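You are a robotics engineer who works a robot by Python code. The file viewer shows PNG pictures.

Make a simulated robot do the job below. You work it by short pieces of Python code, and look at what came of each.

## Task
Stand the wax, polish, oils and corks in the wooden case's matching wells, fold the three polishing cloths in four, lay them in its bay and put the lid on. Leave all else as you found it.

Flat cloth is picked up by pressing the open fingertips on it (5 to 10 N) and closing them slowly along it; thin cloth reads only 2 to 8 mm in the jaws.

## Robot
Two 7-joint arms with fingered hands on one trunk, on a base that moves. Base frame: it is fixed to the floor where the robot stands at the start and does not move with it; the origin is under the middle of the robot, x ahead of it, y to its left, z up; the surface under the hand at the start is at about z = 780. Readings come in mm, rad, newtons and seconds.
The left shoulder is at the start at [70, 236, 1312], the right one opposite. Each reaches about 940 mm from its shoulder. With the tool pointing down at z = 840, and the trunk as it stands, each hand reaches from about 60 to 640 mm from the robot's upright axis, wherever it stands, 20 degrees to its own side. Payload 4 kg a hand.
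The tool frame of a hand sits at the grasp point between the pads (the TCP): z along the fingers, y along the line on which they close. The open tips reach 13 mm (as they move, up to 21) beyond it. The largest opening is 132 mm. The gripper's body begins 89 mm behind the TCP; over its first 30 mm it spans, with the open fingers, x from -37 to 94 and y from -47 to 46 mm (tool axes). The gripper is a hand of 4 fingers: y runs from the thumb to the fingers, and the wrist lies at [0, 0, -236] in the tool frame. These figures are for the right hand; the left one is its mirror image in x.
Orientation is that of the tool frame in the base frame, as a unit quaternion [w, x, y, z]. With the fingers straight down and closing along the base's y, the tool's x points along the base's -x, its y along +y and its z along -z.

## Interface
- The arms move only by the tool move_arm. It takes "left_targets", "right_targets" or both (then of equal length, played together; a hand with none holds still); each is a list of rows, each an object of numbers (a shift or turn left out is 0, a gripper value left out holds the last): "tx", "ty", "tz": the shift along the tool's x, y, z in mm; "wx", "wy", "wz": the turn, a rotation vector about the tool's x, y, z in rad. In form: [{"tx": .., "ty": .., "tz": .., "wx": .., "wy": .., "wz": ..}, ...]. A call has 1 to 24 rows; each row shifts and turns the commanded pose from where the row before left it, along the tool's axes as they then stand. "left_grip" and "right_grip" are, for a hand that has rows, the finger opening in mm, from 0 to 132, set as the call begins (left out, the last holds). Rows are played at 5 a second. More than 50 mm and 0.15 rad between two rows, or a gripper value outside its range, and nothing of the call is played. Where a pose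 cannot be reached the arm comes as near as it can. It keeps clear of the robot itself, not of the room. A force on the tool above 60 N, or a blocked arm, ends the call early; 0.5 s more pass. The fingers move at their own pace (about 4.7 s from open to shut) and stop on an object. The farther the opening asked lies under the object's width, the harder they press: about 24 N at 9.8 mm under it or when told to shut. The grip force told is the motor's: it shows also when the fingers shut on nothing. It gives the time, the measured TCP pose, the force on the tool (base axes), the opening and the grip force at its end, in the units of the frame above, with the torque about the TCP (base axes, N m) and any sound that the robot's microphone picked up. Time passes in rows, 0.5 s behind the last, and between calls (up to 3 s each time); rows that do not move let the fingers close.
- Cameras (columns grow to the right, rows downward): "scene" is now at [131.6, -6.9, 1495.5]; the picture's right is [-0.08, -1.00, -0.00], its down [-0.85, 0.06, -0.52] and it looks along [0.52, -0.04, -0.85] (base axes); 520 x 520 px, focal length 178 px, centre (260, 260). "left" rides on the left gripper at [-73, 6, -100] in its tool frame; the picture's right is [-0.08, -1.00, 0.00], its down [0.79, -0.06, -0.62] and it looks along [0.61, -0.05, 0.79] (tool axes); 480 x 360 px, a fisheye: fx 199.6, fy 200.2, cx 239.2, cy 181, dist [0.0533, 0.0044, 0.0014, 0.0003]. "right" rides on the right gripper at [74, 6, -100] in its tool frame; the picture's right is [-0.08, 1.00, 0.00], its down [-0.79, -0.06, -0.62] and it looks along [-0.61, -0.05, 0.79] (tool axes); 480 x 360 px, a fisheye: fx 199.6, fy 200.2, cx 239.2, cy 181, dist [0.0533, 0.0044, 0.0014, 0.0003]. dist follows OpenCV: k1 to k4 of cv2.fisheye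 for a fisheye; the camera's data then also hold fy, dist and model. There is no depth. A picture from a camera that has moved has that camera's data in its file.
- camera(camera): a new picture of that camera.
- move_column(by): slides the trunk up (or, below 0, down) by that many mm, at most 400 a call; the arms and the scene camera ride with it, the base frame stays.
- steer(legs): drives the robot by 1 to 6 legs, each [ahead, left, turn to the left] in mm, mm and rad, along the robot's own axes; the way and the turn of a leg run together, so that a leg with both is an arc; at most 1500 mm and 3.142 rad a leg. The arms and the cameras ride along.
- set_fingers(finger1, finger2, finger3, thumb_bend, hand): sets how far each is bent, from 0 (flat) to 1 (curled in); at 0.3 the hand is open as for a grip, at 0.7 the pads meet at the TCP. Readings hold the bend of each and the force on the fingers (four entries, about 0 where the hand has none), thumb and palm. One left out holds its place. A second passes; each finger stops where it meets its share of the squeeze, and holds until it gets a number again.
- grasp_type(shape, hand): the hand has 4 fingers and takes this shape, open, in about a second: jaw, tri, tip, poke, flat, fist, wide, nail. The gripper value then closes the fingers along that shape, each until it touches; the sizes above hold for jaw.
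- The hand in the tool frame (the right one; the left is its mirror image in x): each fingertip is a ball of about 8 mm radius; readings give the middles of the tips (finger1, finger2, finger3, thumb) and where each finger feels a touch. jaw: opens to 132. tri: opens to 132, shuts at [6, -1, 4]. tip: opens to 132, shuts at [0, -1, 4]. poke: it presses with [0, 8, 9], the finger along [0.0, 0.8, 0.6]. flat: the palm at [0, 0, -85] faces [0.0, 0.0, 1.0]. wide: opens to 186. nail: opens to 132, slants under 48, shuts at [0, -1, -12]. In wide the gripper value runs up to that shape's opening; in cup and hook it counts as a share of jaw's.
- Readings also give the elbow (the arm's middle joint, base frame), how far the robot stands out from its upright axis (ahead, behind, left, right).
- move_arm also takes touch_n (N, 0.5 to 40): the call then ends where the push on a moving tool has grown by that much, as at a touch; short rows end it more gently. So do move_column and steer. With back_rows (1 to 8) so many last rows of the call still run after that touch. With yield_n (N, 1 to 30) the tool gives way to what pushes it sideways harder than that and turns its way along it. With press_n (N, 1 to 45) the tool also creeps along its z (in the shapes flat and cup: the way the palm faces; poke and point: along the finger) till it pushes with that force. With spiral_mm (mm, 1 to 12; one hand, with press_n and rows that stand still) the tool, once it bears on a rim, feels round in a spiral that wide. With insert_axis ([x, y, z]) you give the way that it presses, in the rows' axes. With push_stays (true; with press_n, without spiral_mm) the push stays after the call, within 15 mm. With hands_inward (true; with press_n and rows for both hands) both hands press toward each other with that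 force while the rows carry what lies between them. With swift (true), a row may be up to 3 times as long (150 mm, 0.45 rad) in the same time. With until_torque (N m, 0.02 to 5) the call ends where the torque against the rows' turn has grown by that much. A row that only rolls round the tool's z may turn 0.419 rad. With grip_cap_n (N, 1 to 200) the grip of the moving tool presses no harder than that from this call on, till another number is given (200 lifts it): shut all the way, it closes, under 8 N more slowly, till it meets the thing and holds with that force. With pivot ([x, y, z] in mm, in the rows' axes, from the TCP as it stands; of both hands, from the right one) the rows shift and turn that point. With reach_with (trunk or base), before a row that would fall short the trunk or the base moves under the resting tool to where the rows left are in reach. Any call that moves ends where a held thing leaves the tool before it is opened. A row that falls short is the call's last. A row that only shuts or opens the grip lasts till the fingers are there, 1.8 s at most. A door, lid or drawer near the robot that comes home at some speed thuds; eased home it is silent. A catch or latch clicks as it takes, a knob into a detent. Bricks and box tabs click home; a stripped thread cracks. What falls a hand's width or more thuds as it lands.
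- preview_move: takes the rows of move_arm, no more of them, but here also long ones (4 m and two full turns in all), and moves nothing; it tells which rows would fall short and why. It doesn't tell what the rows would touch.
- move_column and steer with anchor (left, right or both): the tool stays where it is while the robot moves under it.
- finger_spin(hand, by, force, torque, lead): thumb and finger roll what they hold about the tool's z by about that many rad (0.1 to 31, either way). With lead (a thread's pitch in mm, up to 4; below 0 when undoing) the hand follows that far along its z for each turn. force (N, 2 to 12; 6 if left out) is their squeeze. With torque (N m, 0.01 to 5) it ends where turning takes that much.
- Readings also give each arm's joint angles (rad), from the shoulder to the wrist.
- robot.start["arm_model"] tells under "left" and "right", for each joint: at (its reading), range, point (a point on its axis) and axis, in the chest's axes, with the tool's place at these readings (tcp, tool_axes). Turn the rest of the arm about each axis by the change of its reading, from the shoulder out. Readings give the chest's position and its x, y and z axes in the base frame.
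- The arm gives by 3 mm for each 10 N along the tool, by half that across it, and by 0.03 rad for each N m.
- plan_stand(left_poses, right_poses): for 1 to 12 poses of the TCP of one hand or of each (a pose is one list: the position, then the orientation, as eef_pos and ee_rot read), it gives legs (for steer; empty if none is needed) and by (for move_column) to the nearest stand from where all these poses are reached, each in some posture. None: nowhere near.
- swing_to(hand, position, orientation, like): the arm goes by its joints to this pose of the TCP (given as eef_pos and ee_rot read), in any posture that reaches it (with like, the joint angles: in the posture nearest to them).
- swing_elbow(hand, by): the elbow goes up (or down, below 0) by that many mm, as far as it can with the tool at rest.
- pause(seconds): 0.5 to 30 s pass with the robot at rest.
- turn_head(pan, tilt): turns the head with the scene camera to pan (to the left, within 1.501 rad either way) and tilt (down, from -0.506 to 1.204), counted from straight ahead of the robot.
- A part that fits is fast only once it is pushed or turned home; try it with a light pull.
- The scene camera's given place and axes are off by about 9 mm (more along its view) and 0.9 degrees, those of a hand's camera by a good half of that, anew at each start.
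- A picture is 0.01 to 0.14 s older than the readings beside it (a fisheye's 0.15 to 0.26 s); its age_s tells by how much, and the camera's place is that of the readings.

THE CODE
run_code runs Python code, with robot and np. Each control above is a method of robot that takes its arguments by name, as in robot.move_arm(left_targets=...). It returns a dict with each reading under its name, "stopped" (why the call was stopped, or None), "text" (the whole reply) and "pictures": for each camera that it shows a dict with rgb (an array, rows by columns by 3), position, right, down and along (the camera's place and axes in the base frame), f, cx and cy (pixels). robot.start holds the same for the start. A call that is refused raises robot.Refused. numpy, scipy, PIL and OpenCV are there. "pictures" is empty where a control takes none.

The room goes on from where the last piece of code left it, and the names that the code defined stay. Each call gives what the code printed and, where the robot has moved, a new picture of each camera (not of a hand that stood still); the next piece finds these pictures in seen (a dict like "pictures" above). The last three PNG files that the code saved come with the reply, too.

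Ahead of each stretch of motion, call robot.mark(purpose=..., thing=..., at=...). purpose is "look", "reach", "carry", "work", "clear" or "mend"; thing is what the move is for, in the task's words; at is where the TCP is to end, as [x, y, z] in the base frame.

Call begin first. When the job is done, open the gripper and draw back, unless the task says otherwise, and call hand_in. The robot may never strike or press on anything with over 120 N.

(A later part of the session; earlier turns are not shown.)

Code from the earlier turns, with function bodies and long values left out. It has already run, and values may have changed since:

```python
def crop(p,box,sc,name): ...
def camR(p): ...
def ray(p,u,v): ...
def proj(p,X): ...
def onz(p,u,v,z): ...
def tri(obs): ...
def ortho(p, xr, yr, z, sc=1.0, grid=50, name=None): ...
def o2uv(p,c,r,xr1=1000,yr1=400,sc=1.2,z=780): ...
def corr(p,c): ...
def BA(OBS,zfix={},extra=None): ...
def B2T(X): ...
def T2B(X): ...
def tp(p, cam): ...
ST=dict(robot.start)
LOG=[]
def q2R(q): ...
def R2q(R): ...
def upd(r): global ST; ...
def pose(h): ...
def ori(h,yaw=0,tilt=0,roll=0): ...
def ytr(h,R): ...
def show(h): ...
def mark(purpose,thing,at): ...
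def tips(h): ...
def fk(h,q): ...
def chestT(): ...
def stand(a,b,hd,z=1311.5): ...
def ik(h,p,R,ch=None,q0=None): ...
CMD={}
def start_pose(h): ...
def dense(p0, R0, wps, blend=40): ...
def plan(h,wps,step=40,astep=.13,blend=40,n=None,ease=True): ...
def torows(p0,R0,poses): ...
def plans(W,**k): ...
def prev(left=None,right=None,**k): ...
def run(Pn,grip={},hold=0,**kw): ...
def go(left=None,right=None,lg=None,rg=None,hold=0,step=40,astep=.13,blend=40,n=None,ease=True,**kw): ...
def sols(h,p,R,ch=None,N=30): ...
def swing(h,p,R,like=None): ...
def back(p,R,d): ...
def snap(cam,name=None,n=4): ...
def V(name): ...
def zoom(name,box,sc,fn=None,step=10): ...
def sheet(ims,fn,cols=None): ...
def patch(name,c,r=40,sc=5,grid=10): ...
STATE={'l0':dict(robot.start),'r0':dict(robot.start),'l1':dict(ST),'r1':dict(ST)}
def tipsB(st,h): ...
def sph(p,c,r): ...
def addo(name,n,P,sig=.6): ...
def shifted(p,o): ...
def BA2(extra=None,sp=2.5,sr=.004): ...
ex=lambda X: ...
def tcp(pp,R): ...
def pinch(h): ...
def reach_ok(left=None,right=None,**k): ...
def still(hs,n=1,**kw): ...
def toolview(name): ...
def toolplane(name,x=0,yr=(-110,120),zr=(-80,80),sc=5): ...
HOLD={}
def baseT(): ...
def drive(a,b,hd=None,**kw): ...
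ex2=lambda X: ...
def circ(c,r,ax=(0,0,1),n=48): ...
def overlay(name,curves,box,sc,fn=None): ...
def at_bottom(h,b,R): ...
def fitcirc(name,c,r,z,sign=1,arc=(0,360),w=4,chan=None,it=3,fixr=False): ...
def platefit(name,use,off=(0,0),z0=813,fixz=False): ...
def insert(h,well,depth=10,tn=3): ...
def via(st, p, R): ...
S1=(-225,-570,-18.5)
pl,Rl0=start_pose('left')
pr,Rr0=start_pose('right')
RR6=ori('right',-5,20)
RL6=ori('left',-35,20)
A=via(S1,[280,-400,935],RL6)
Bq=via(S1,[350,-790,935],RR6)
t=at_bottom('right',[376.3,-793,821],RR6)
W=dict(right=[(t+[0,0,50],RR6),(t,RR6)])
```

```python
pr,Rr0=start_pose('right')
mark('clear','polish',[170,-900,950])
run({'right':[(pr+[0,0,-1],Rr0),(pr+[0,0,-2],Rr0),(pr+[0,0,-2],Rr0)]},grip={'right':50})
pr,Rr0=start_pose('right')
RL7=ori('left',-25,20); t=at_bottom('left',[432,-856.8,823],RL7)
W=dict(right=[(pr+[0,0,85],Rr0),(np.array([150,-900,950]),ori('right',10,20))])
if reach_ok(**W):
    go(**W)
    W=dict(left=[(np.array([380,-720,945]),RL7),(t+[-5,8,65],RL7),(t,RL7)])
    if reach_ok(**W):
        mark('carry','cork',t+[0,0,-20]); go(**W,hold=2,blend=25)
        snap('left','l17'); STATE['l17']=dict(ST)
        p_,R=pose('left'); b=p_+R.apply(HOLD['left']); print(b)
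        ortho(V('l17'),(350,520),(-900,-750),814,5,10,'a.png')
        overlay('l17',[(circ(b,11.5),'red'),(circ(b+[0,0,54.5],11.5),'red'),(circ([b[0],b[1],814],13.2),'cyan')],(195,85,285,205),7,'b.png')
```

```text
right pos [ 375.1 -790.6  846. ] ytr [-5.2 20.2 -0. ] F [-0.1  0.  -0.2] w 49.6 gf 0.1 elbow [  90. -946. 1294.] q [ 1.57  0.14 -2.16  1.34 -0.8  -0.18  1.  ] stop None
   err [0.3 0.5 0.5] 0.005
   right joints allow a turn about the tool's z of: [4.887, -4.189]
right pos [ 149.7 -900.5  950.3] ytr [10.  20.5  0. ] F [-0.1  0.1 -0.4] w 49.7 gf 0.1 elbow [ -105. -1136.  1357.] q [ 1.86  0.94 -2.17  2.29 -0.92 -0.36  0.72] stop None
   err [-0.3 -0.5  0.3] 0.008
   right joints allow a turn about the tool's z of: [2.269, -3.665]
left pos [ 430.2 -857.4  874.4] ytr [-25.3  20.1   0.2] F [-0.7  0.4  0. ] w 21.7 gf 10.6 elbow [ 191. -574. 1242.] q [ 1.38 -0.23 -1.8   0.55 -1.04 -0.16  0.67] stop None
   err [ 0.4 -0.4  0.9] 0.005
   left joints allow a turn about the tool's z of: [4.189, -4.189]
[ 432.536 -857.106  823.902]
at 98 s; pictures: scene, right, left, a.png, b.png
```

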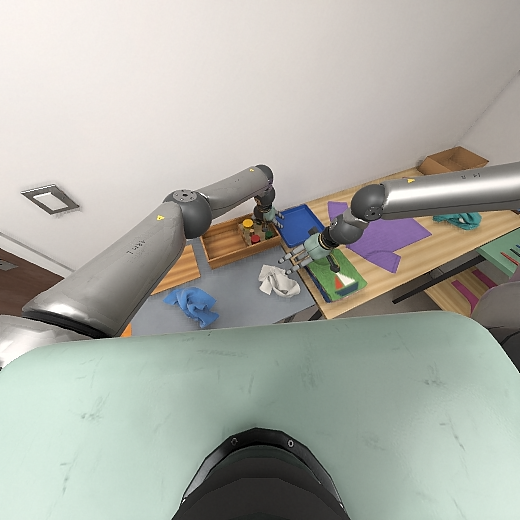

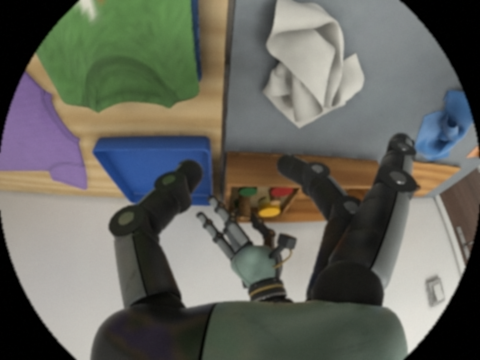

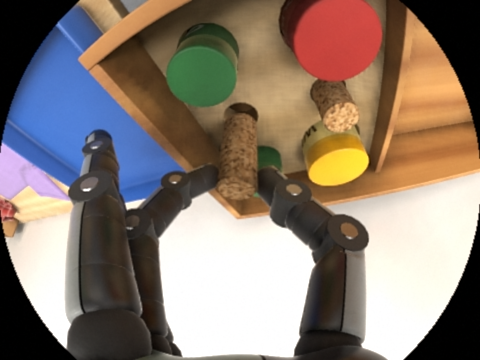

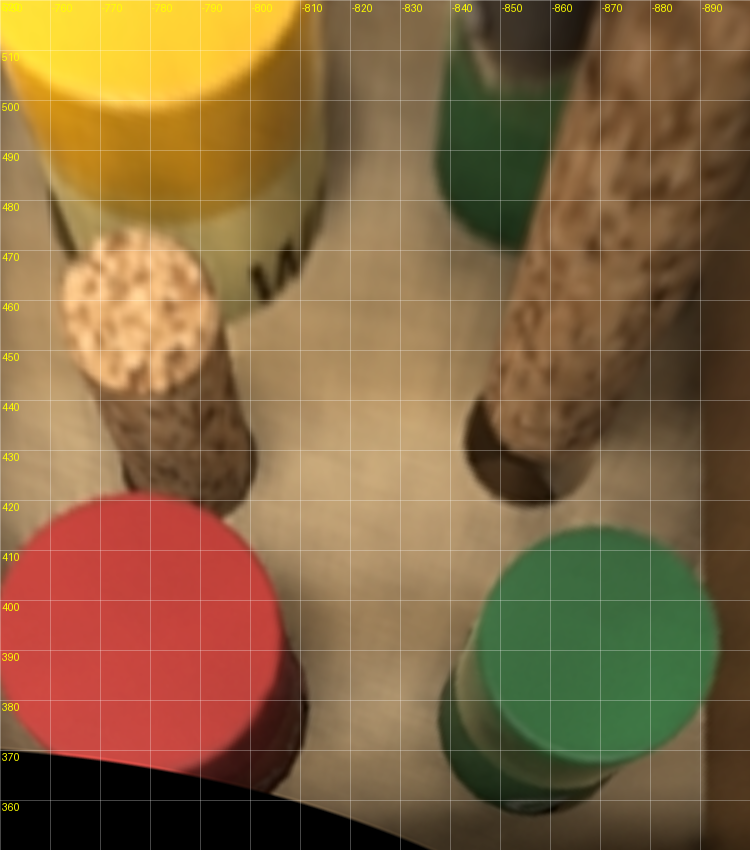

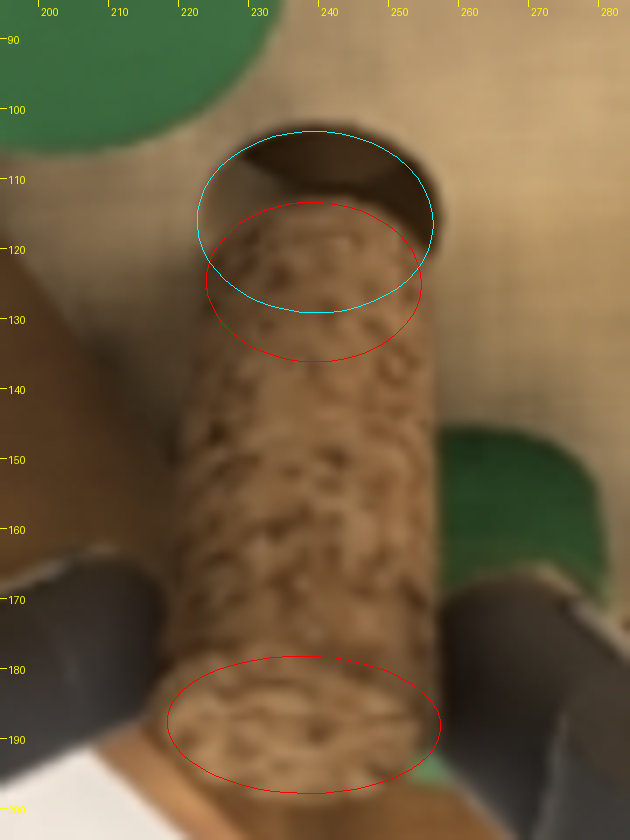

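```python
insert('left',[432.3,-857.1,814.2],12);
```

```text
left pos [ 429.7 -857.9  852.8] ytr [-25.3  20.1   0.2] F [-0.3  0.9  1. ] w 21.7 gf 9.7 elbow [ 179. -584. 1229.] q [ 1.34 -0.27 -1.83  0.46 -1.   -0.14  0.63] stop None
   err [ 0.2 -0.9  1. ] 0.005
   left joints allow a turn about the tool's z of: [4.189, -4.189]
bottom [ 432.061 -857.58   802.302] depth 11.898046282002724 [0.0, 10.0, 0.1, 0.0, 8.8, 0.0] [None, [-0.6, 12.0, 4.5], None, [-1.5, -11.8, 2.0]] [-0.11, -0.13, -0.01]
at 100 s; pictures: scene, left
```

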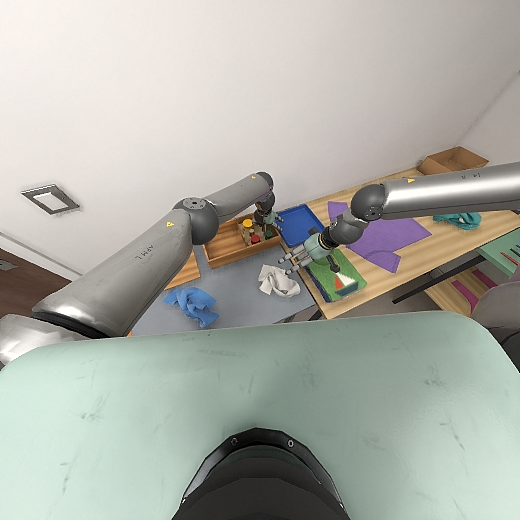

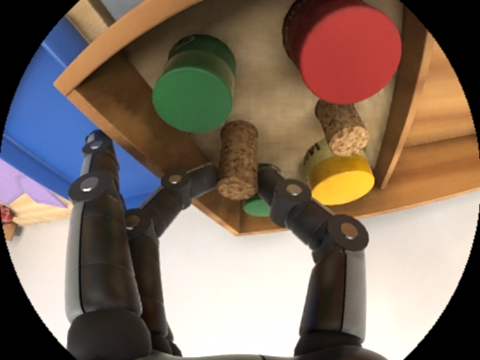

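```python
pl,Rl0=start_pose('left')
mark('clear','cork',[380,-800,940])
run({'left':[(pl+[0,0,0],Rl0),(pl+[0,0,0],Rl0),(pl+[0,0,0],Rl0)]},grip={'left':32})
pl,Rl0=start_pose('left')
go(left=[(pl+[-3,3,50],Rl0),(np.array([385,-800,935]),Rl0)],hold=1)
snap('left','l18'); snap('scene','s18'); snap('right','r18')
sheet([ortho(V('l18'),(320,550),(-910,-730),843,3,20),ortho(V('r18'),(320,550),(-910,-730),843,3,20)],'a.png')
sheet([ortho(V(n),(70,340),(-570,-290),795,2.2,20) for n in ['r5','r10','l11','s6']],'b.png',2)
```

```text
left pos [ 430.1 -857.6  853. ] ytr [-25.3  20.1   0. ] F [-0.3  1.8  1.8] w 33.0 gf 0.2 elbow [ 179. -583. 1229.] q [ 1.34 -0.26 -1.82  0.46 -1.   -0.14  0.63] stop None
   err [ 0.6 -0.6  1.2] 0.005
   left joints allow a turn about the tool's z of: [4.189, -4.189]
left pos [ 385.3 -801.1  935.5] ytr [-25.3  20.1   0.3] F [-0.3  0.2 -0.2] w 32.2 gf 0.0 elbow [ 246. -477. 1274.] q [ 1.47  0.09 -1.66  1.22 -1.25 -0.36  0.96] stop None
   err [ 0.3 -1.1  0.5] 0.006
   left joints allow a turn about the tool's z of: [4.538, -2.269]
at 104 s; pictures: scene, left, a.png, b.png
```

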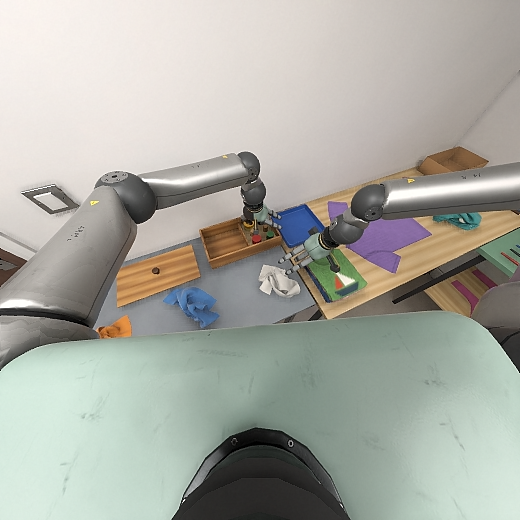

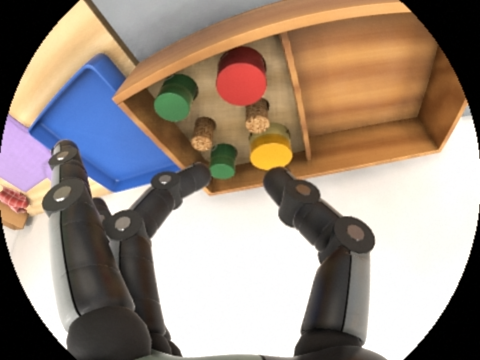

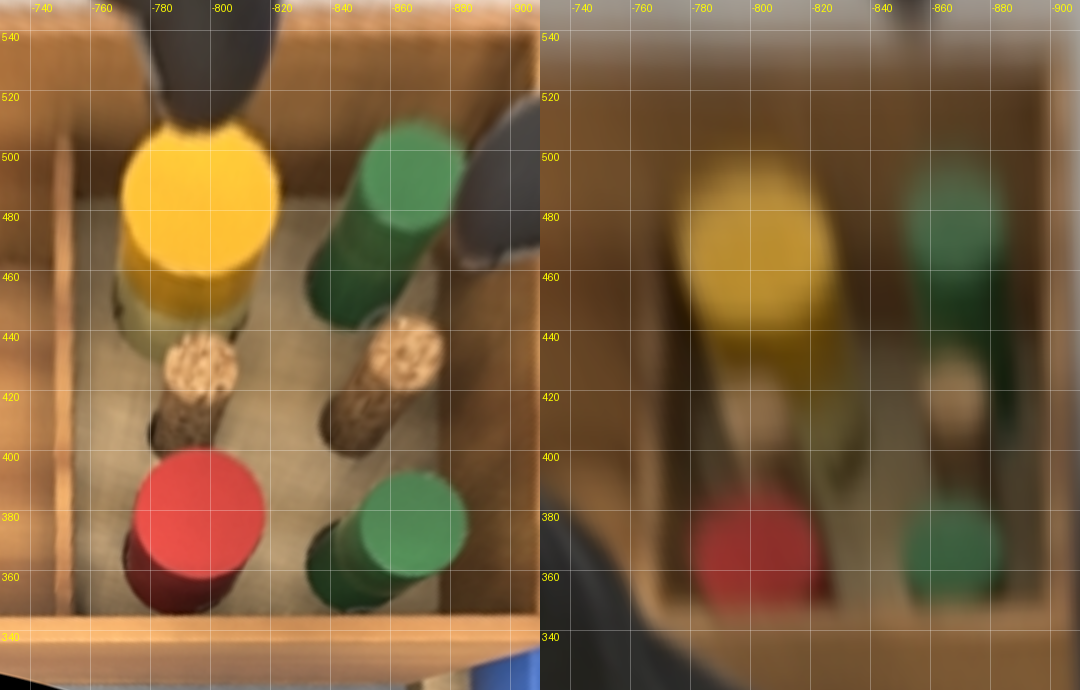

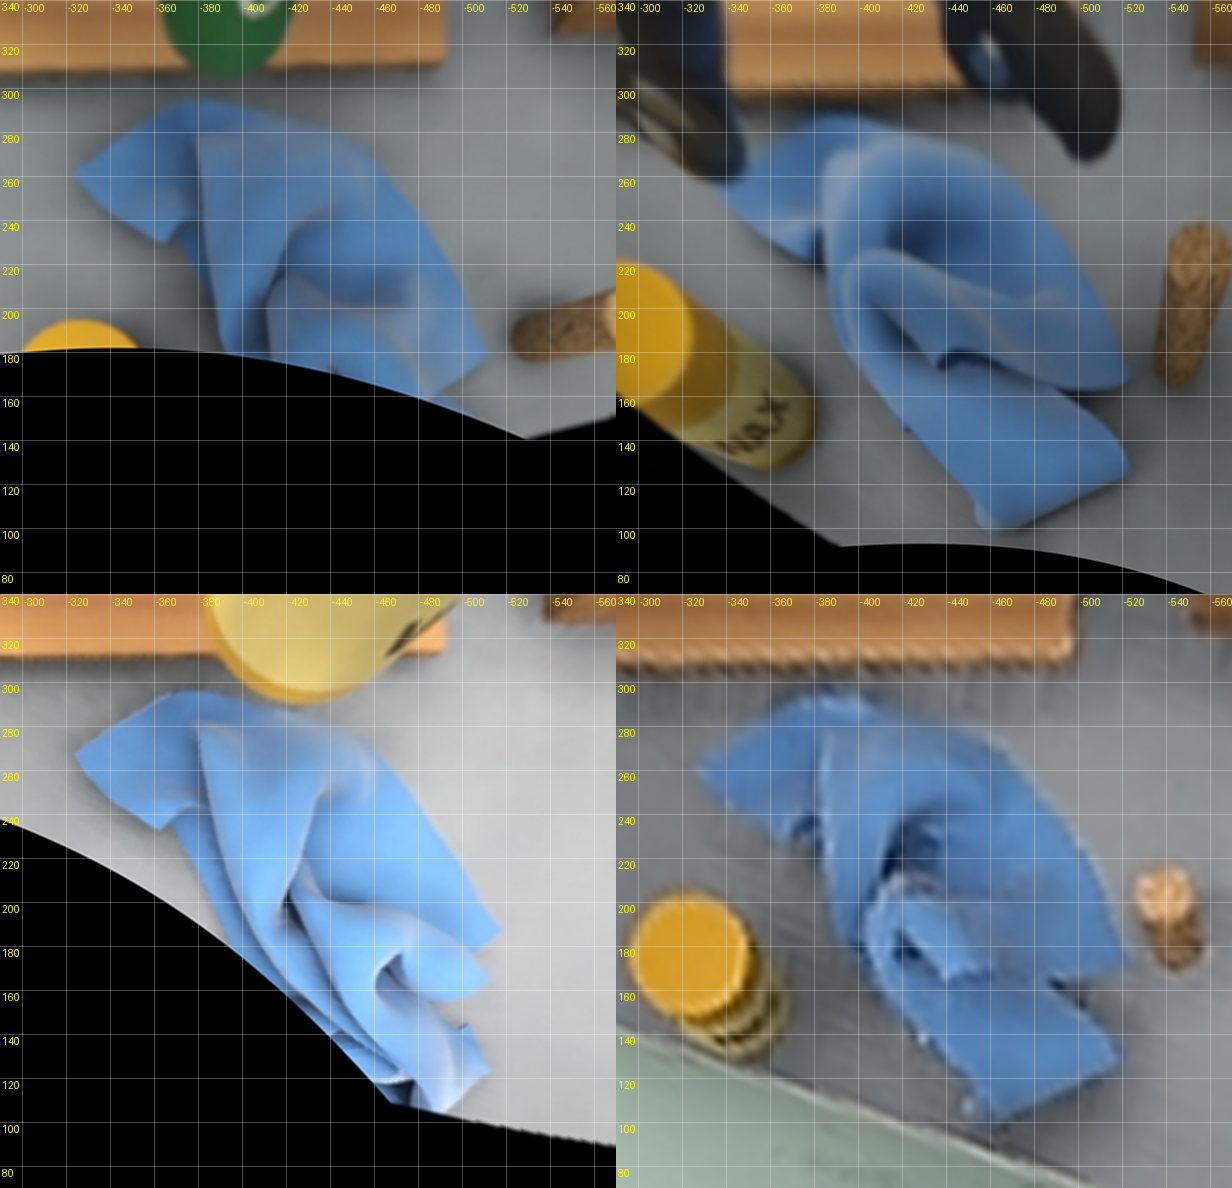

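```python
S3=(-285,-460,0)
RLa=ori('left',-57,0); RRa=ori('right',32,0)
A=via(S3,[256,-352,900],RLa); Bq=via(S3,[184,-486,900],RRa); print(A[0],Bq[0])
for a_,b_ in [(A,Bq)]:
    print(reach_ok(left=[a_],right=[b_]))
print(reach_ok(left=[A,via(S3,[256,-352,792],RLa)]),reach_ok(right=[Bq,via(S3,[184,-486,792],RRa)]))
```

```text
[ 324.69  -638.983  900.   ] [ 214.31  -743.655  900.   ]
True
True True
at 104 s; pictures: scene
```

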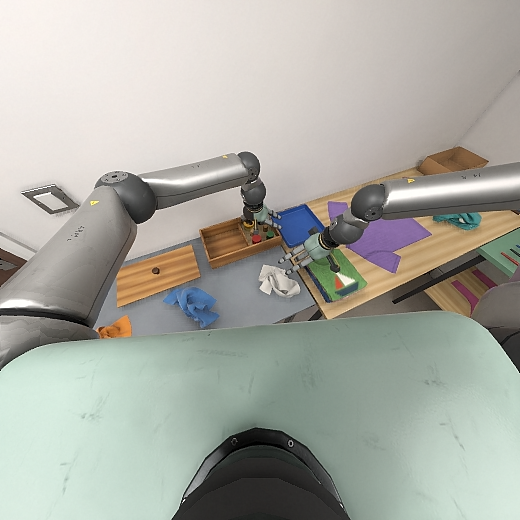

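```python
mark('reach','blue polishing cloth',[256,-352,790])
upd(robot.grasp_type(shape='jaw',hand='left')); upd(robot.grasp_type(shape='jaw',hand='right'))
show('left');show('right')
A=via(S3,[256,-340,900],RLa); Bq=via(S3,[184,-500,900],RRa)
W=dict(left=[A],right=[(np.array([170,-850,940]),ori('right',10,10)),Bq])
if reach_ok(**W,n=14):
    go(**W,n=14,lg=36,rg=36,grip_cap_n=200)
    drive(*S3)
    snap('left','l19'); snap('right','r19'); snap('scene','s19'); STATE['l19']=STATE['r19']=dict(ST)
    sheet([ortho(V(n),(70,340),(-570,-290),788,2.2,20) for n in ['l19','r19']],'b.png',2)
```

```text
left pos [ 385.4 -801.   935.6] ytr [-25.3  20.1   0.3] F [-0.1  0.4 -0.4] w 131.7 gf 0.1 elbow [ 246. -477. 1274.] q [ 1.47  0.1  -1.66  1.22 -1.25 -0.36  0.96] stop None
right pos [ 149.7 -901.6  949.9] ytr [ 9.8 20.3  0.1] F [-0.1 -0.1 -0.3] w 131.7 gf 0.1 elbow [ -104. -1137.  1358.] q [ 1.86  0.94 -2.17  2.29 -0.92 -0.36  0.73] stop None
left pos [ 329.1 -627.7  900.9] ytr [-75.2   0.    0.4] F [-0.  -0.3 -0.3] w 36.0 gf 0.0 elbow [ 266. -367. 1314.] q [ 1.62  0.41 -1.94  1.58 -1.22  0.03  0.18] stop None
   err [ 0.7 -0.1  0.9] 0.007
right pos [ 209.4 -757.7  899.9] ytr [13.8  0.1  0.1] F [-0.2 -0.2 -0.2] w 37.0 gf 0.0 elbow [  77. -975. 1344.] q [ 1.71  0.23 -2.06  1.78 -1.09  0.04  0.96] stop None
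   err [-0.5 -0.7 -0.1] 0.003
   left joints allow a turn about the tool's z of: [3.491, -2.793] | right joints allow a turn about the tool's z of: [2.094, -4.189]
base (array([-280.379, -455.999]), np.float64(-0.10805477630057456)) None
left pos [ 259.8 -338.1  900.6] ytr [-56.6  -0.    0.1] F [ 0.   0.1 -0.6] w 36.0 gf 0.2 elbow [ 117. -112. 1313.] q [ 1.62  0.41 -1.94  1.58 -1.22  0.03  0.18] stop None
right pos [ 187.9 -499.2  900.2] ytr [32.3  0.3  0. ] F [-0.3 -0.1 -0.3] w 37.0 gf 0.1 elbow [ 131. -747. 1344.] q [ 1.71  0.23 -2.06  1.78 -1.09  0.04  0.96] stop None
at 112 s; pictures: scene, right, left, b.png
```

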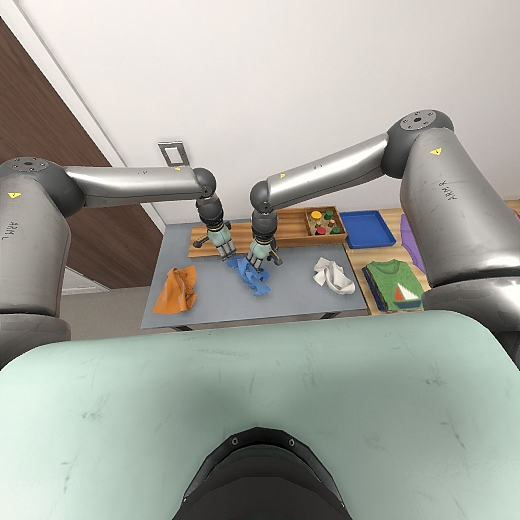

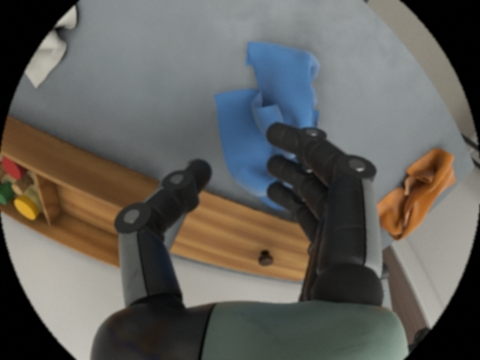

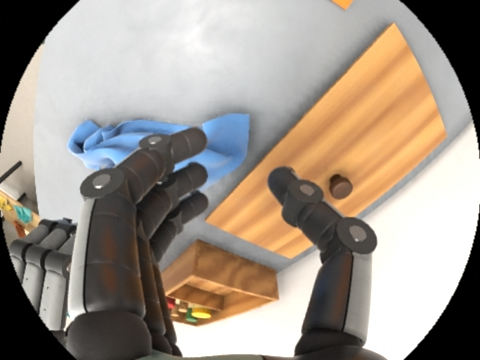

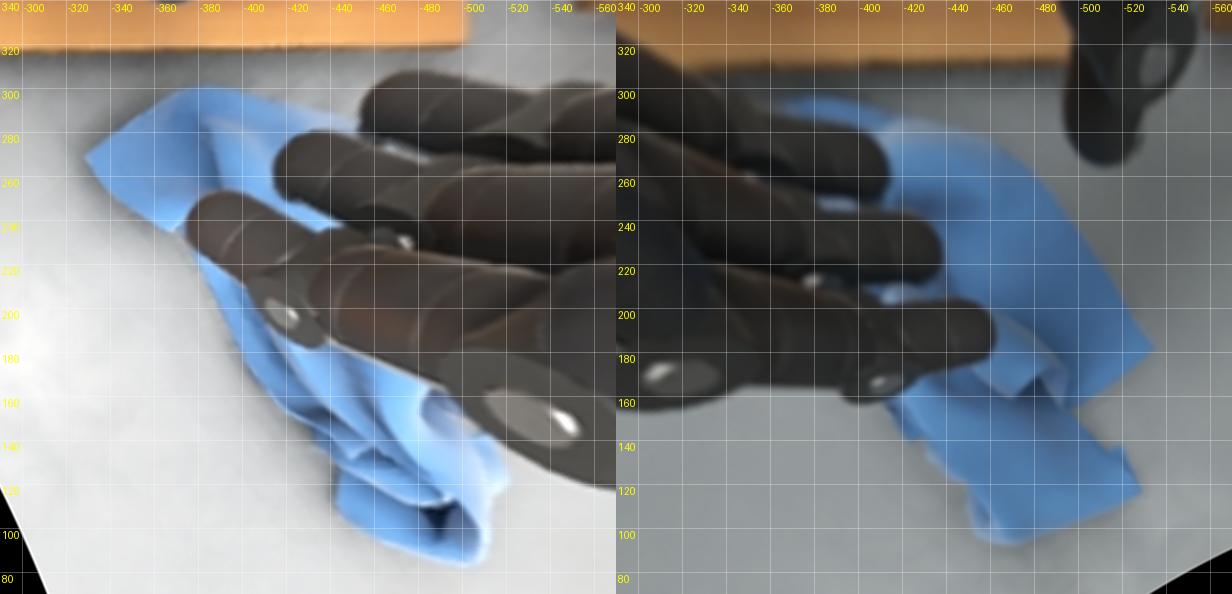

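```python
def tri2(items):
    return tri([(V(n),*proj(V(n),P)) for n,P in items])
print(tri2([('l19',(269,-328,788)),('l11',(267,-324,795)),('r5',(261,-324,795)),('s6',(260,-327,795))]))
print(tri2([('r19',(182,-534,788)),('l11',(187,-517,795)),('r5',(178,-512,795)),('r10',(167,-524,795)),('s6',(172,-520,795))]))
sheet([ortho(V('l19'),(220,320),(-410,-310),790,6,10),ortho(V('r19'),(140,240),(-560,-460),783,6,10)],'b.png',2)
```

```text
(array([ 265.549, -324.62 ,  791.165]), [array([-0.4, -3.4]), array([-1.9, -2.3]), array([-1.5,  1.9]), array([-0.3, -0.7])])
(array([ 182.056, -525.93 ,  778.168]), [array([7.4, 1. ]), array([-0.4, -5.5]), array([-1.8,  2.4]), array([-0.4,  3.2]), array([ 1.7, -1.5])])
at 112 s; pictures: b.png
```

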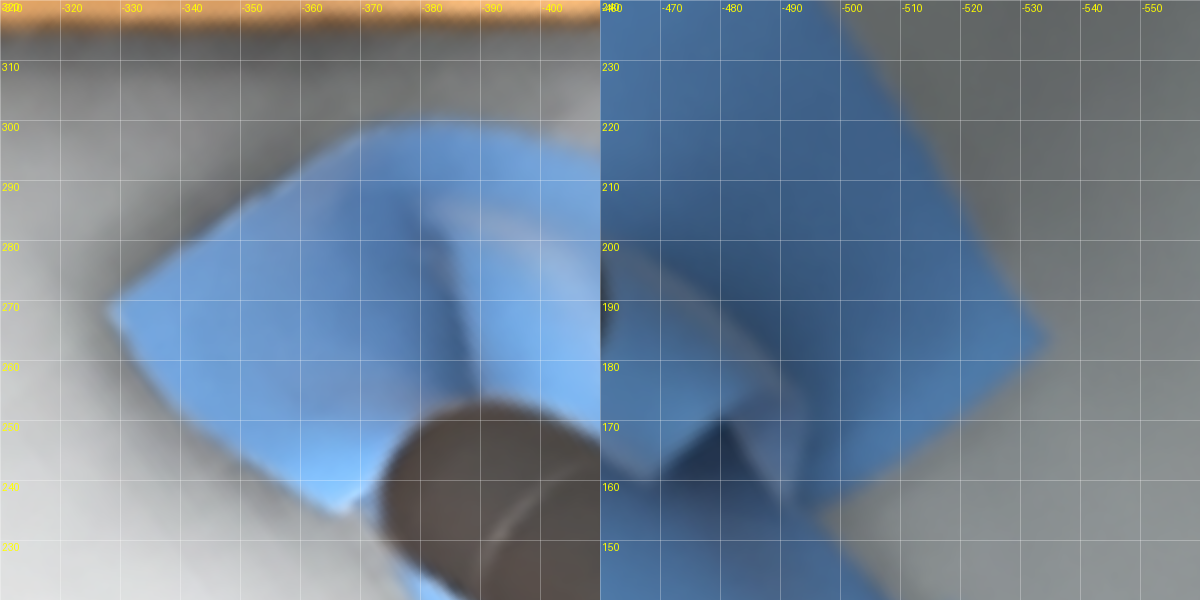

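```python
RLa=ori('left',-56,0); RRa=ori('right',34,0)
gl=tcp([262.6,-355.8,795],RLa); gr=tcp([183,-503.2,795],RRa)
W=dict(left=[(gl+[0,0,30],RLa),(gl,RLa)],right=[(gr+[0,0,30],RRa),(gr,RRa)])
if reach_ok(**W,n=6):
    mark('reach','blue polishing cloth',gl-[0,0,8])
    go(**W,n=6,lg=30,rg=30)
    r=still(['left','right'],4,press_n=6)
    print(r['left_finger forces'],r['right_finger forces'],tips('left'),tips('right'))
```

```text
left pos [ 261.7 -356.8  800. ] ytr [-56.2   0.   -0.1] F [0.2 0.2 0.8] w 29.0 gf 0.0 elbow [ 123. -147. 1249.] q [ 1.44  0.3  -2.    1.37 -1.09 -0.04  0.11] stop None
   err [-0.1 -0.4  0.5] 0.004
right pos [ 182.4 -502.4  798.9] ytr [34.  -0.   0.3] F [-0.1  0.3  0.7] w 29.4 gf 0.1 elbow [ 133. -730. 1277.] q [ 1.54  0.18 -2.17  1.63 -0.96 -0.07  0.85] stop None
   err [-0.  -0.1 -0.6] 0.005
   left joints allow a turn about the tool's z of: [3.316, -3.142] | right joints allow a turn about the tool's z of: [2.443, -4.014]
left pos [ 262.6 -356.6  796.6] ytr [-56.2   0.1  -0.1] F [-0.3 -0.1  3.4] w 29.5 gf 0.0 elbow [ 122. -148. 1246.] q [ 1.43  0.3  -2.    1.36 -1.08 -0.04  0.1 ] stop None
   err [ 0.9 -0.2 -2.9] 0.005
right pos [ 182.1 -502.3  794.5] ytr [34.  -0.   0.3] F [-0.9  0.4  4.6] w 29.9 gf 0.1 elbow [ 134. -729. 1274.] q [ 1.52  0.17 -2.18  1.61 -0.95 -0.07  0.84] stop None
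   err [-0.3  0.1 -5. ] 0.005
   left joints allow a turn about the tool's z of: [3.316, -3.142] | right joints allow a turn about the tool's z of: [2.443, -4.014]
[0.0, 0.0, 0.1, 0.1, 0.0, 0.1] [0.0, 0.1, 0.0, 0.0, 0.0, 0.0] [[ 231.45  -350.614  791.472]
 [ 244.16  -369.424  791.129]
 [ 256.511 -388.954  791.189]
 [ 282.165 -343.86   792.772]] [[ 150.596 -495.864  789.403]
 [ 168.532 -482.575  789.107]
 [ 188.445 -470.612  789.701]
 [ 194.96  -521.811  790.395]]
at 115 s; pictures: scene, right, left
```

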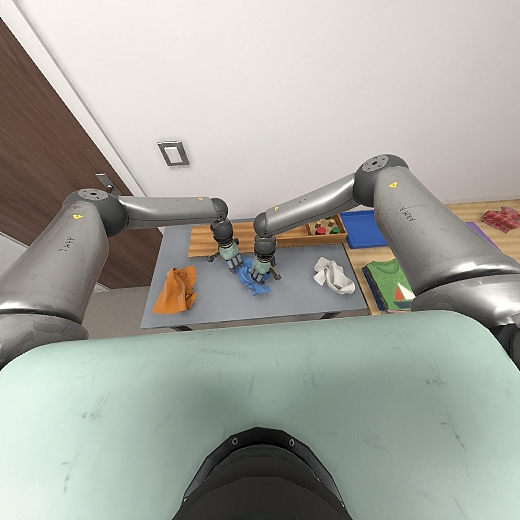

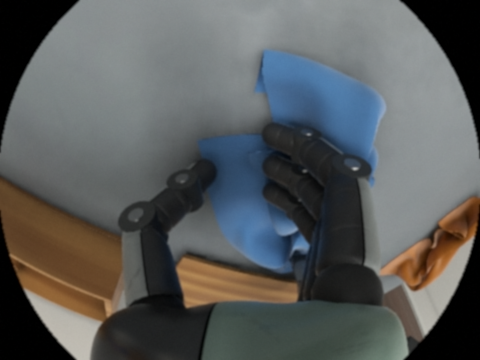

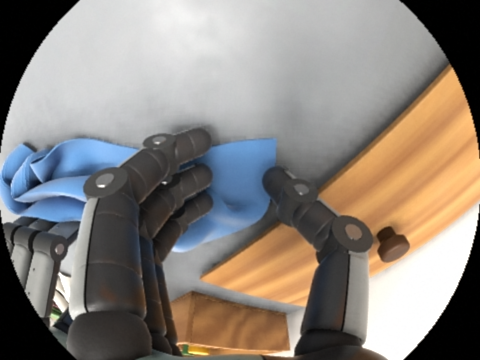

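```python
r=still(['left','right'],3,press_n=7)
r=still(['left','right'],9,grip={'left':0,'right':0},press_n=7)
print(r['left_finger forces'],r['right_finger forces'],r['left_fingertips'],r['right_fingertips'])
```

```text
left pos [ 262.7 -356.6  796.5] ytr [-56.2   0.1  -0.2] F [-0.9  0.2  6.8] w 29.1 gf 0.0 elbow [ 122. -149. 1246.] q [ 1.43  0.3  -2.    1.35 -1.08 -0.04  0.1 ] stop None
   err [ 0.1 -0.  -0.1] 0.003
right pos [ 181.9 -502.1  794.5] ytr [34.   0.1  0.5] F [-0.8  0.7  7.4] w 29.6 gf 0.0 elbow [ 134. -729. 1273.] q [ 1.52  0.18 -2.18  1.61 -0.95 -0.07  0.84] stop None
   err [-0.3  0.2  0. ] 0.004
   left joints allow a turn about the tool's z of: [3.316, -3.142] | right joints allow a turn about the tool's z of: [2.443, -4.014]
left pos [ 263.7 -356.1  797.9] ytr [-56.1  -0.    0. ] F [1.4 0.6 7.1] w 0.0 gf 24.2 elbow [ 122. -149. 1247.] q [ 1.43  0.3  -2.    1.36 -1.08 -0.04  0.1 ] stop None
   err [1.  0.5 1.4] 0.005
right pos [ 183.1 -502.3  795.3] ytr [34.   0.1  0.2] F [ 0.6 -0.7  6.9] w 0.0 gf 24.2 elbow [ 134. -729. 1274.] q [ 1.52  0.17 -2.18  1.61 -0.96 -0.07  0.84] stop None
   err [ 1.2 -0.3  0.8] 0.004
   left joints allow a turn about the tool's z of: [3.316, -3.142] | right joints allow a turn about the tool's z of: [2.443, -4.014]
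[0.0, 0.1, 0.0, 0.0, 0.1, 0.1] [0.0, 0.1, 0.0, 0.0, 0.0, 0.1] [[-22.8, -11.5, -0.9], [0.0, 10.2, 7.1], [22.9, -7.0, 0.0], [-0.7, -0.7, 1.8]] [[23.1, -12.1, 0.3], [0.1, 12.7, 6.2], [-22.7, -8.2, 0.1], [-0.4, 2.4, -0.5]]
at 120 s; pictures: scene, right, left
```

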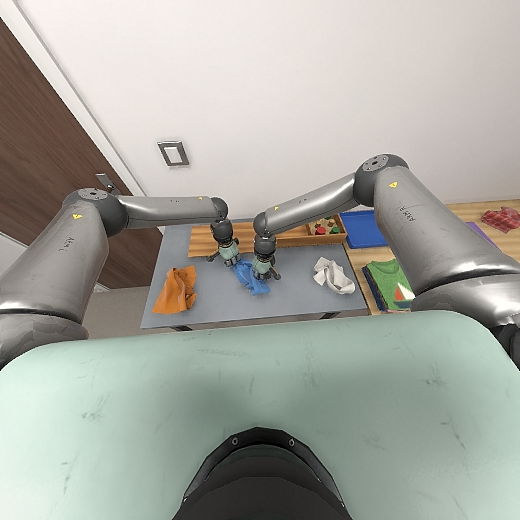

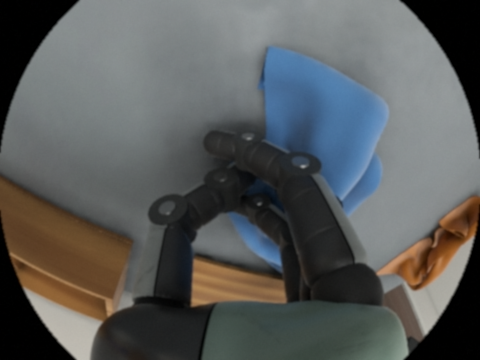

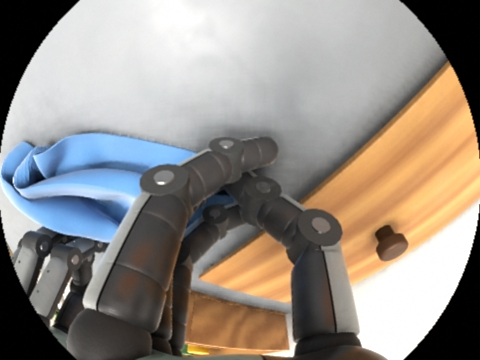

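```python
pl,Rl0=pose('left'); pr,Rr0=pose('right')
mark('work','blue polishing cloth',[230,-350,1050])
go(left=[(pl+[-5,3,80],RLa)],right=[(pr+[3,-8,80],RRa)],step=20,hold=1)
print(ST['left_fingertips'],ST['right_fingertips'])
```

```text
left pos [ 257.  -353.2  873.8] ytr [-56.2  -0.1  -0.1] F [-0.2  0.4 -0.5] w 0.0 gf 2.4 elbow [ 121. -126. 1293.] q [ 1.55  0.37 -1.93  1.53 -1.2  -0.01  0.18] stop None
   err [-1.7 -0.1 -4.1] 0.005
right pos [ 185.5 -510.1  872.5] ytr [33.9  0.1  0.1] F [ 0.   0.  -0.3] w 0.0 gf 2.8 elbow [ 131. -752. 1328.] q [ 1.66  0.24 -2.1   1.76 -1.05 -0.    0.9 ] stop None
   err [-0.5  0.2 -2.8] 0.003
   left joints allow a turn about the tool's z of: [3.491, -2.967] | right joints allow a turn about the tool's z of: [2.269, -4.014]
[[-22.8, 1.7, 5.1], [-0.1, 9.6, 7.1], [23.2, 3.1, 3.9], [-0.6, -4.8, 3.2]] [[23.1, 2.3, 4.8], [-0.6, 10.6, 7.0], [-22.3, 2.0, 3.9], [0.6, -3.7, 2.9]]
at 122 s; pictures: scene, right, left
```

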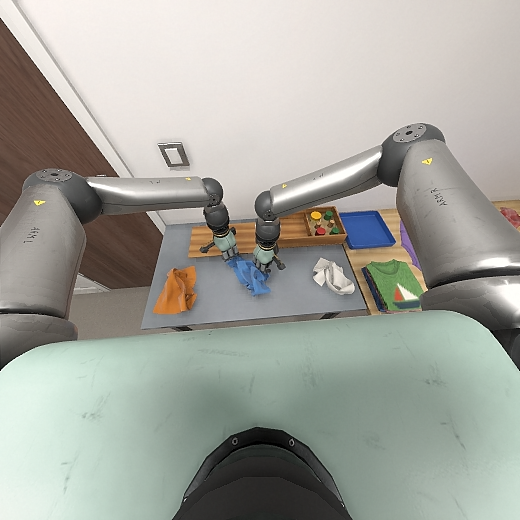

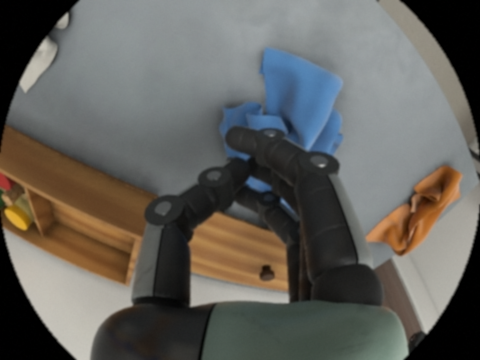

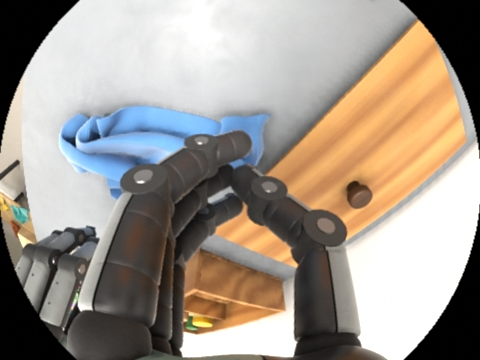

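```python
snap('left','l20'); snap('right','r20'); snap('scene','s20')
sheet([zoom('l20',(150,80,310,200),4),zoom('r20',(190,40,350,160),4)],'a.png')
ortho(V('s20'),(50,350),(-600,-280),788,3,20,'b.png')
print(LOG[-2]['text'])
```

```text
time_s: 119.9
left_eef_pos: [696.1, -40.0, 797.9]
left_ee_rot: [0.0, 0.947, -0.322, 0.0]
left_contact_force: [1.1, 1.0, 7.1]
left_mean force: [0.89, 1.01, 6.98]
left_wrist_torque: [-0.05, 0.02, -0.01]
left_gripper_width: 0.0
left_finger_force: 24.2
left_shape: jaw
left_bend: [0.79, 0.68, 0.77, 0.7]
left_finger forces: [0.0, 0.1, 0.0, 0.0, 0.1, 0.1]
left_fingertips: [[-22.8, -11.5, -0.9], [0.0, 10.2, 7.1], [22.9, -7.0, 0.0], [-0.7, -0.7, 1.8]]
left_joint angles: [1.429, 0.297, -2.0, 1.356, -1.082, -0.04, 0.099]
left_elbow: [495.9, 111.1, 1247.0]
right_eef_pos: [666.0, -204.3, 795.3]
right_ee_rot: [0.0, -0.442, 0.897, 0.002]
right_contact_force: [0.8, -0.5, 6.9]
right_mean force: [0.88, -0.59, 7.28]
right_wrist_torque: [0.03, 0.0, 0.0]
right_gripper_width: 0.0
right_finger_force: 24.2
right_shape: jaw
right_bend: [0.78, 0.67, 0.77, 0.71]
right_finger forces: [0.0, 0.1, 0.0, 0.0, 0.0, 0.1]
right_fingertips: [[23.1, -12.1, 0.3], [0.1, 12.7, 6.2], [-22.7, -8.2, 0.1], [-0.4, 2.4, -0.5]]
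right_joint angles: [1.525, 0.173, -2.176, 1.613, -0.956, -0.07, 0.84]
right_elbow: [691.1, -435.0, 1273.9]
left joints allow a turn about the tool's z of: [3.316, -3.142]
right joints allow a turn about the tool's z of: [2.443, -4.014]
trunk travel left (down, up): [-789.0, 151.0]
robot x, y, heading: [211.9, -307.5, 0.321]
stands out: [600.0, 290.0, 390.0, 340.0]
chest position: [214.9, -309.9, 1307.4]
chest axes: [[0.9478, 0.3188, -0.0032], [-0.3188, 0.9478, -0.0001], [0.003, 0.0011, 1.0]]
head pan, tilt: [-0.075, 1.014]
at 123 s; pictures: a.png, b.png
```

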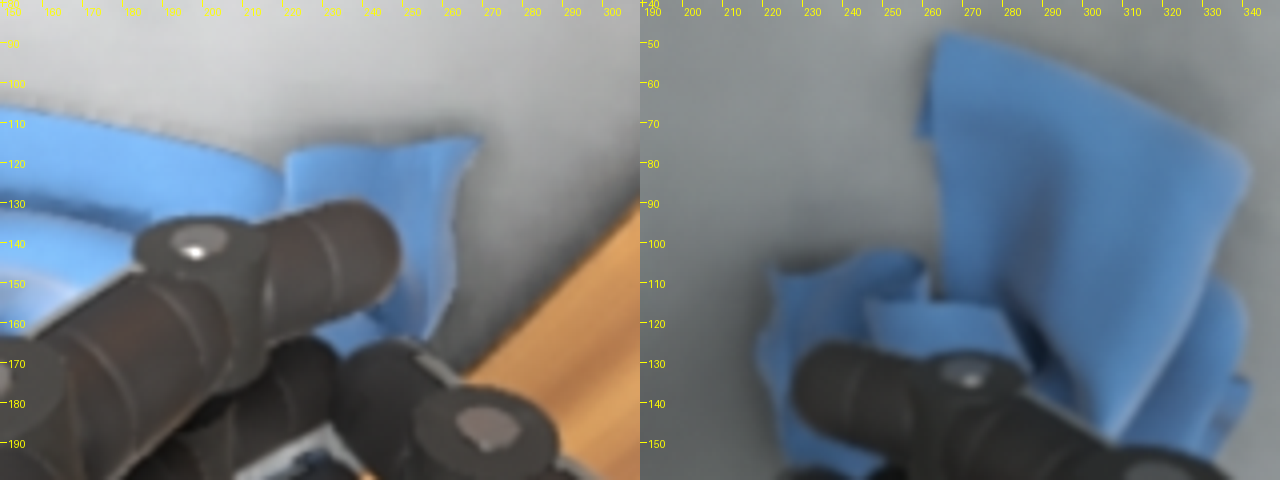

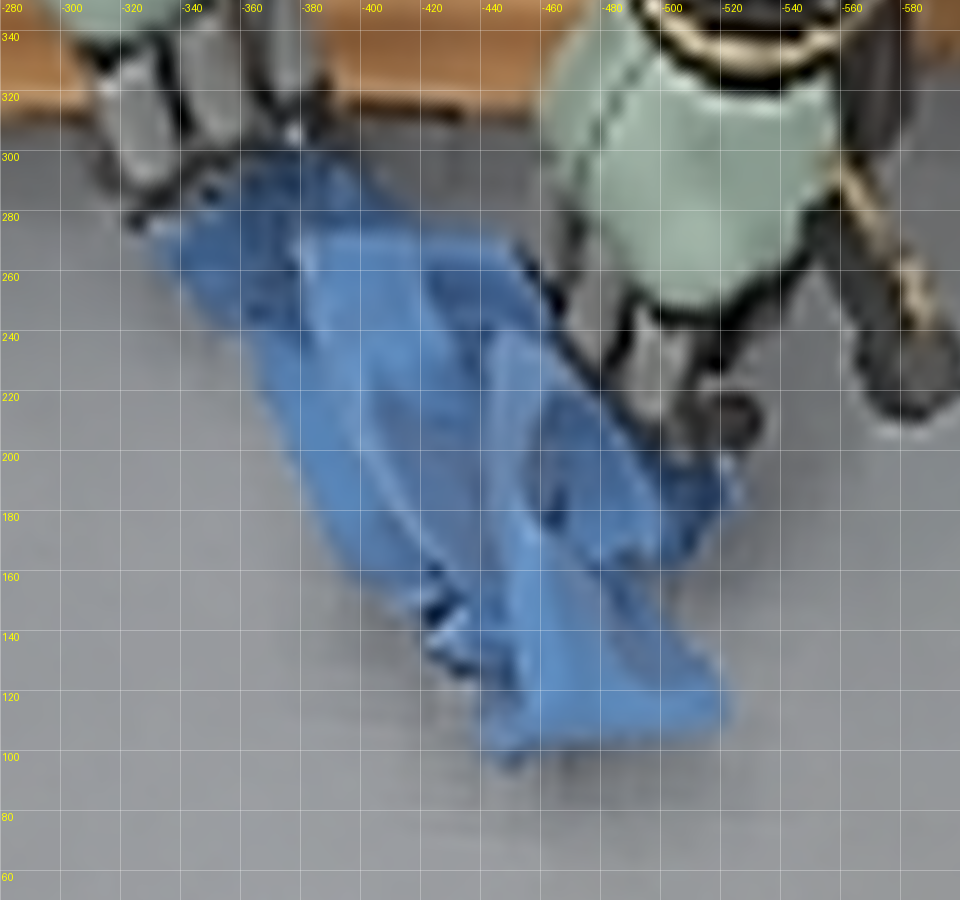

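```python
mark('mend','blue polishing cloth',[262,-356,790])
upd(robot.grasp_type(shape='tip',hand='left')); CMD.clear()
snap('left','l21'); snap('right','r21')
sheet([zoom('l21',(40,70,310,220),4.5)],'a.png')
sheet([ortho(V(n),(170,330),(-450,-300),788,3.5,10) for n in ['l19','l21']],'b.png',2)
```

```text
at 124 s; pictures: scene, left, a.png, b.png
```

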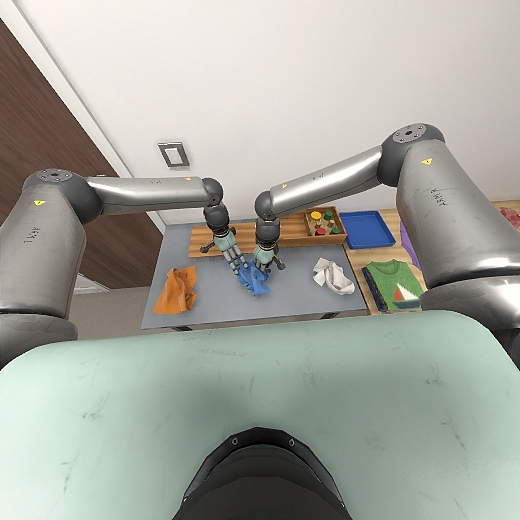

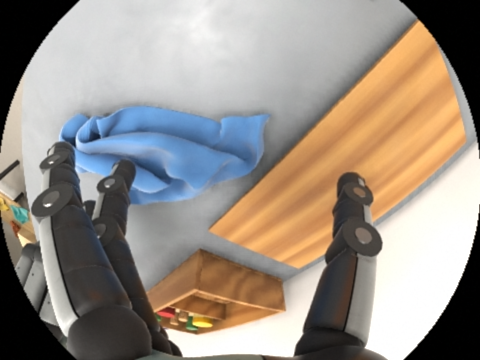

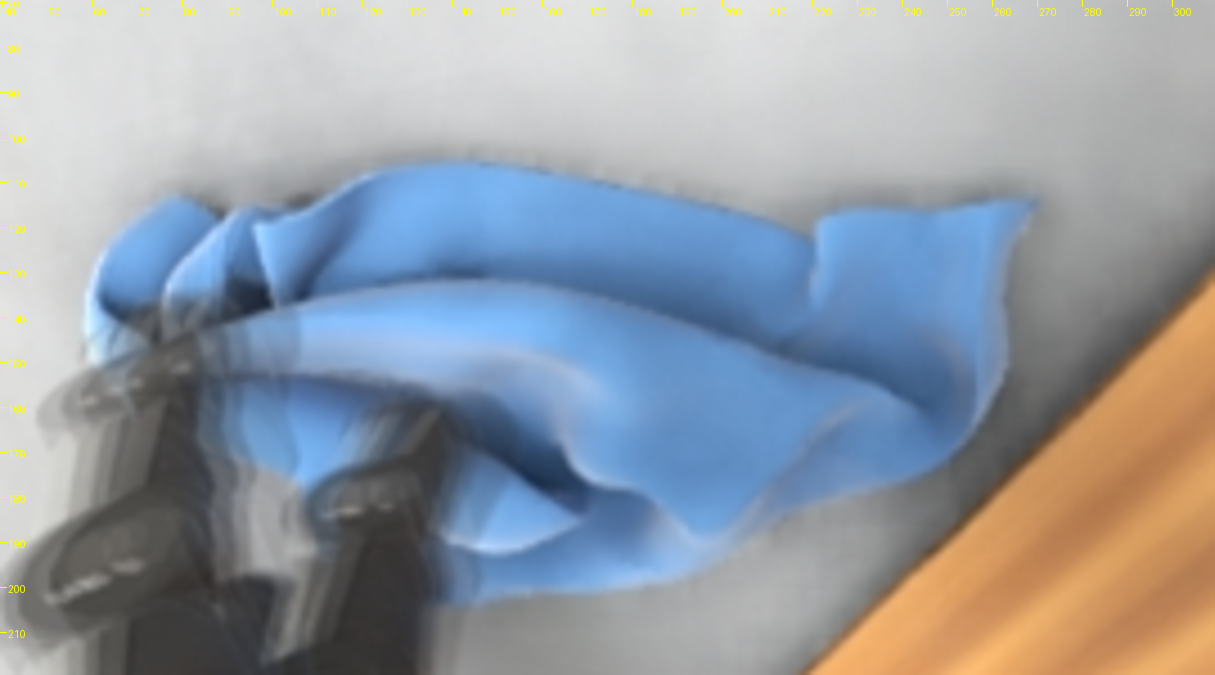

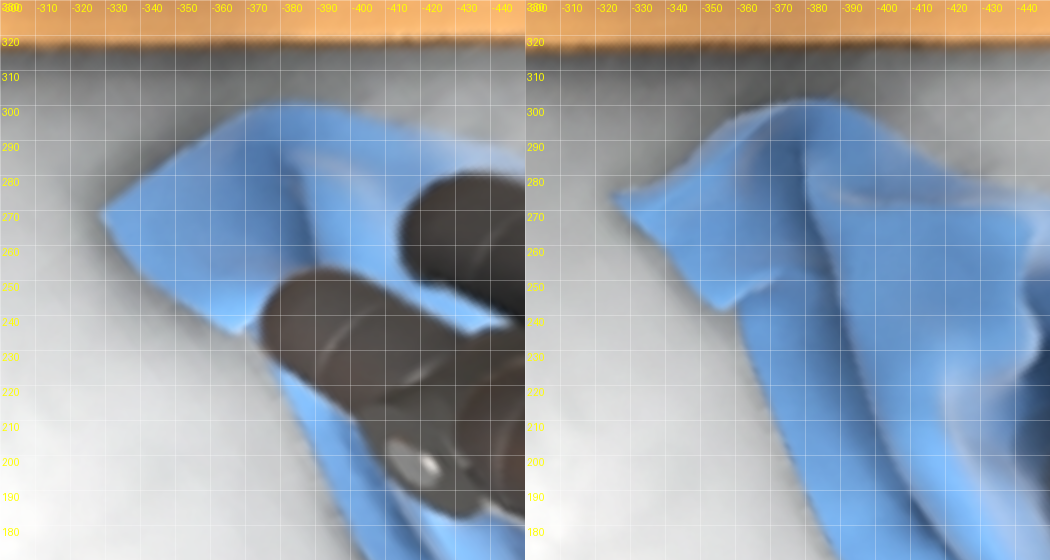

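```python
RLb=ori('left',-88,0); gl=tcp([271,-362,795],RLb)
W=dict(left=[(gl+[0,0,45],RLb),(gl+[0,0,15],RLb)])
if reach_ok(**W,n=18):
    mark('mend','blue polishing cloth',gl-[0,0,6])
    go(left=[(gl+[0,0,40],RLb)],n=17,lg=26)
    go(left=[(gl,RLb)],n=3)
    r=still(['left'],7,press_n=7)
    print(r['left_finger forces'],tips('left'))
    snap('left','l22',1)
    r=still(['left'],3,grip={'left':12},press_n=7)
    print(r['left_finger forces'],r['left_fingertips'])
    snap('left','l23',1)
    sheet([zoom('l22',(170,110,310,230),4.5),zoom('l23',(170,110,310,230),4.5)],'a.png')
```

```text
left pos [ 270.8 -361.9  840.2] ytr [-87.8   0.1   0.1] F [-0.3  0.2 -0.6] w 25.5 gf 0.1 elbow [ 128. -151. 1286.] q [ 1.54  0.29 -2.04  1.42 -1.08  0.03 -0.39] stop None
   err [0.8 0.1 0.7] 0.004
   left joints allow a turn about the tool's z of: [2.793, -3.491]
left pos [ 270.5 -362.4  799.9] ytr [-87.8   0.1   0.1] F [ 0.   0.  -0.3] w 25.5 gf 0.0 elbow [ 126. -162. 1260.] q [ 1.46  0.26 -2.07  1.33 -1.03  0.01 -0.43] stop None
   err [ 0.5 -0.3  0.4] 0.004
   left joints allow a turn about the tool's z of: [2.793, -3.665]
left pos [ 271.4 -362.3  795.9] ytr [-87.7   0.2   0.3] F [-0.6  0.8  7.1] w 26.5 gf 0.0 elbow [ 126. -163. 1257.] q [ 1.45  0.25 -2.07  1.32 -1.02  0.01 -0.43] stop None
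   err [ 1.4 -0.3 -3.6] 0.008
   left joints allow a turn about the tool's z of: [2.793, -3.665]
[0.0, 0.0, 0.0, 0.0, 0.0, 0.1] [[ 167.688 -344.084  807.495]
 [ 250.267 -362.383  790.59 ]
 [ 169.394 -389.551  807.968]
 [ 293.233 -361.064  793.709]]
left pos [ 272.  -362.4  794.4] ytr [-87.7   0.2   0.5] F [0.5 0.9 7.7] w 9.8 gf 1.9 elbow [ 126. -163. 1256.] q [ 1.45  0.25 -2.07  1.32 -1.02  0.   -0.44] stop None
   err [ 0.6 -0.1 -1.5] 0.004
   left joints allow a turn about the tool's z of: [2.793, -3.665]
[0.0, 0.1, 0.0, 0.0, 0.0, 0.1] [[-22.8, 86.2, 0.3], [0.1, 8.8, 3.4], [22.8, 88.1, -1.0], [0.7, -10.8, 1.7]]
at 135 s; pictures: scene, left, a.png
```

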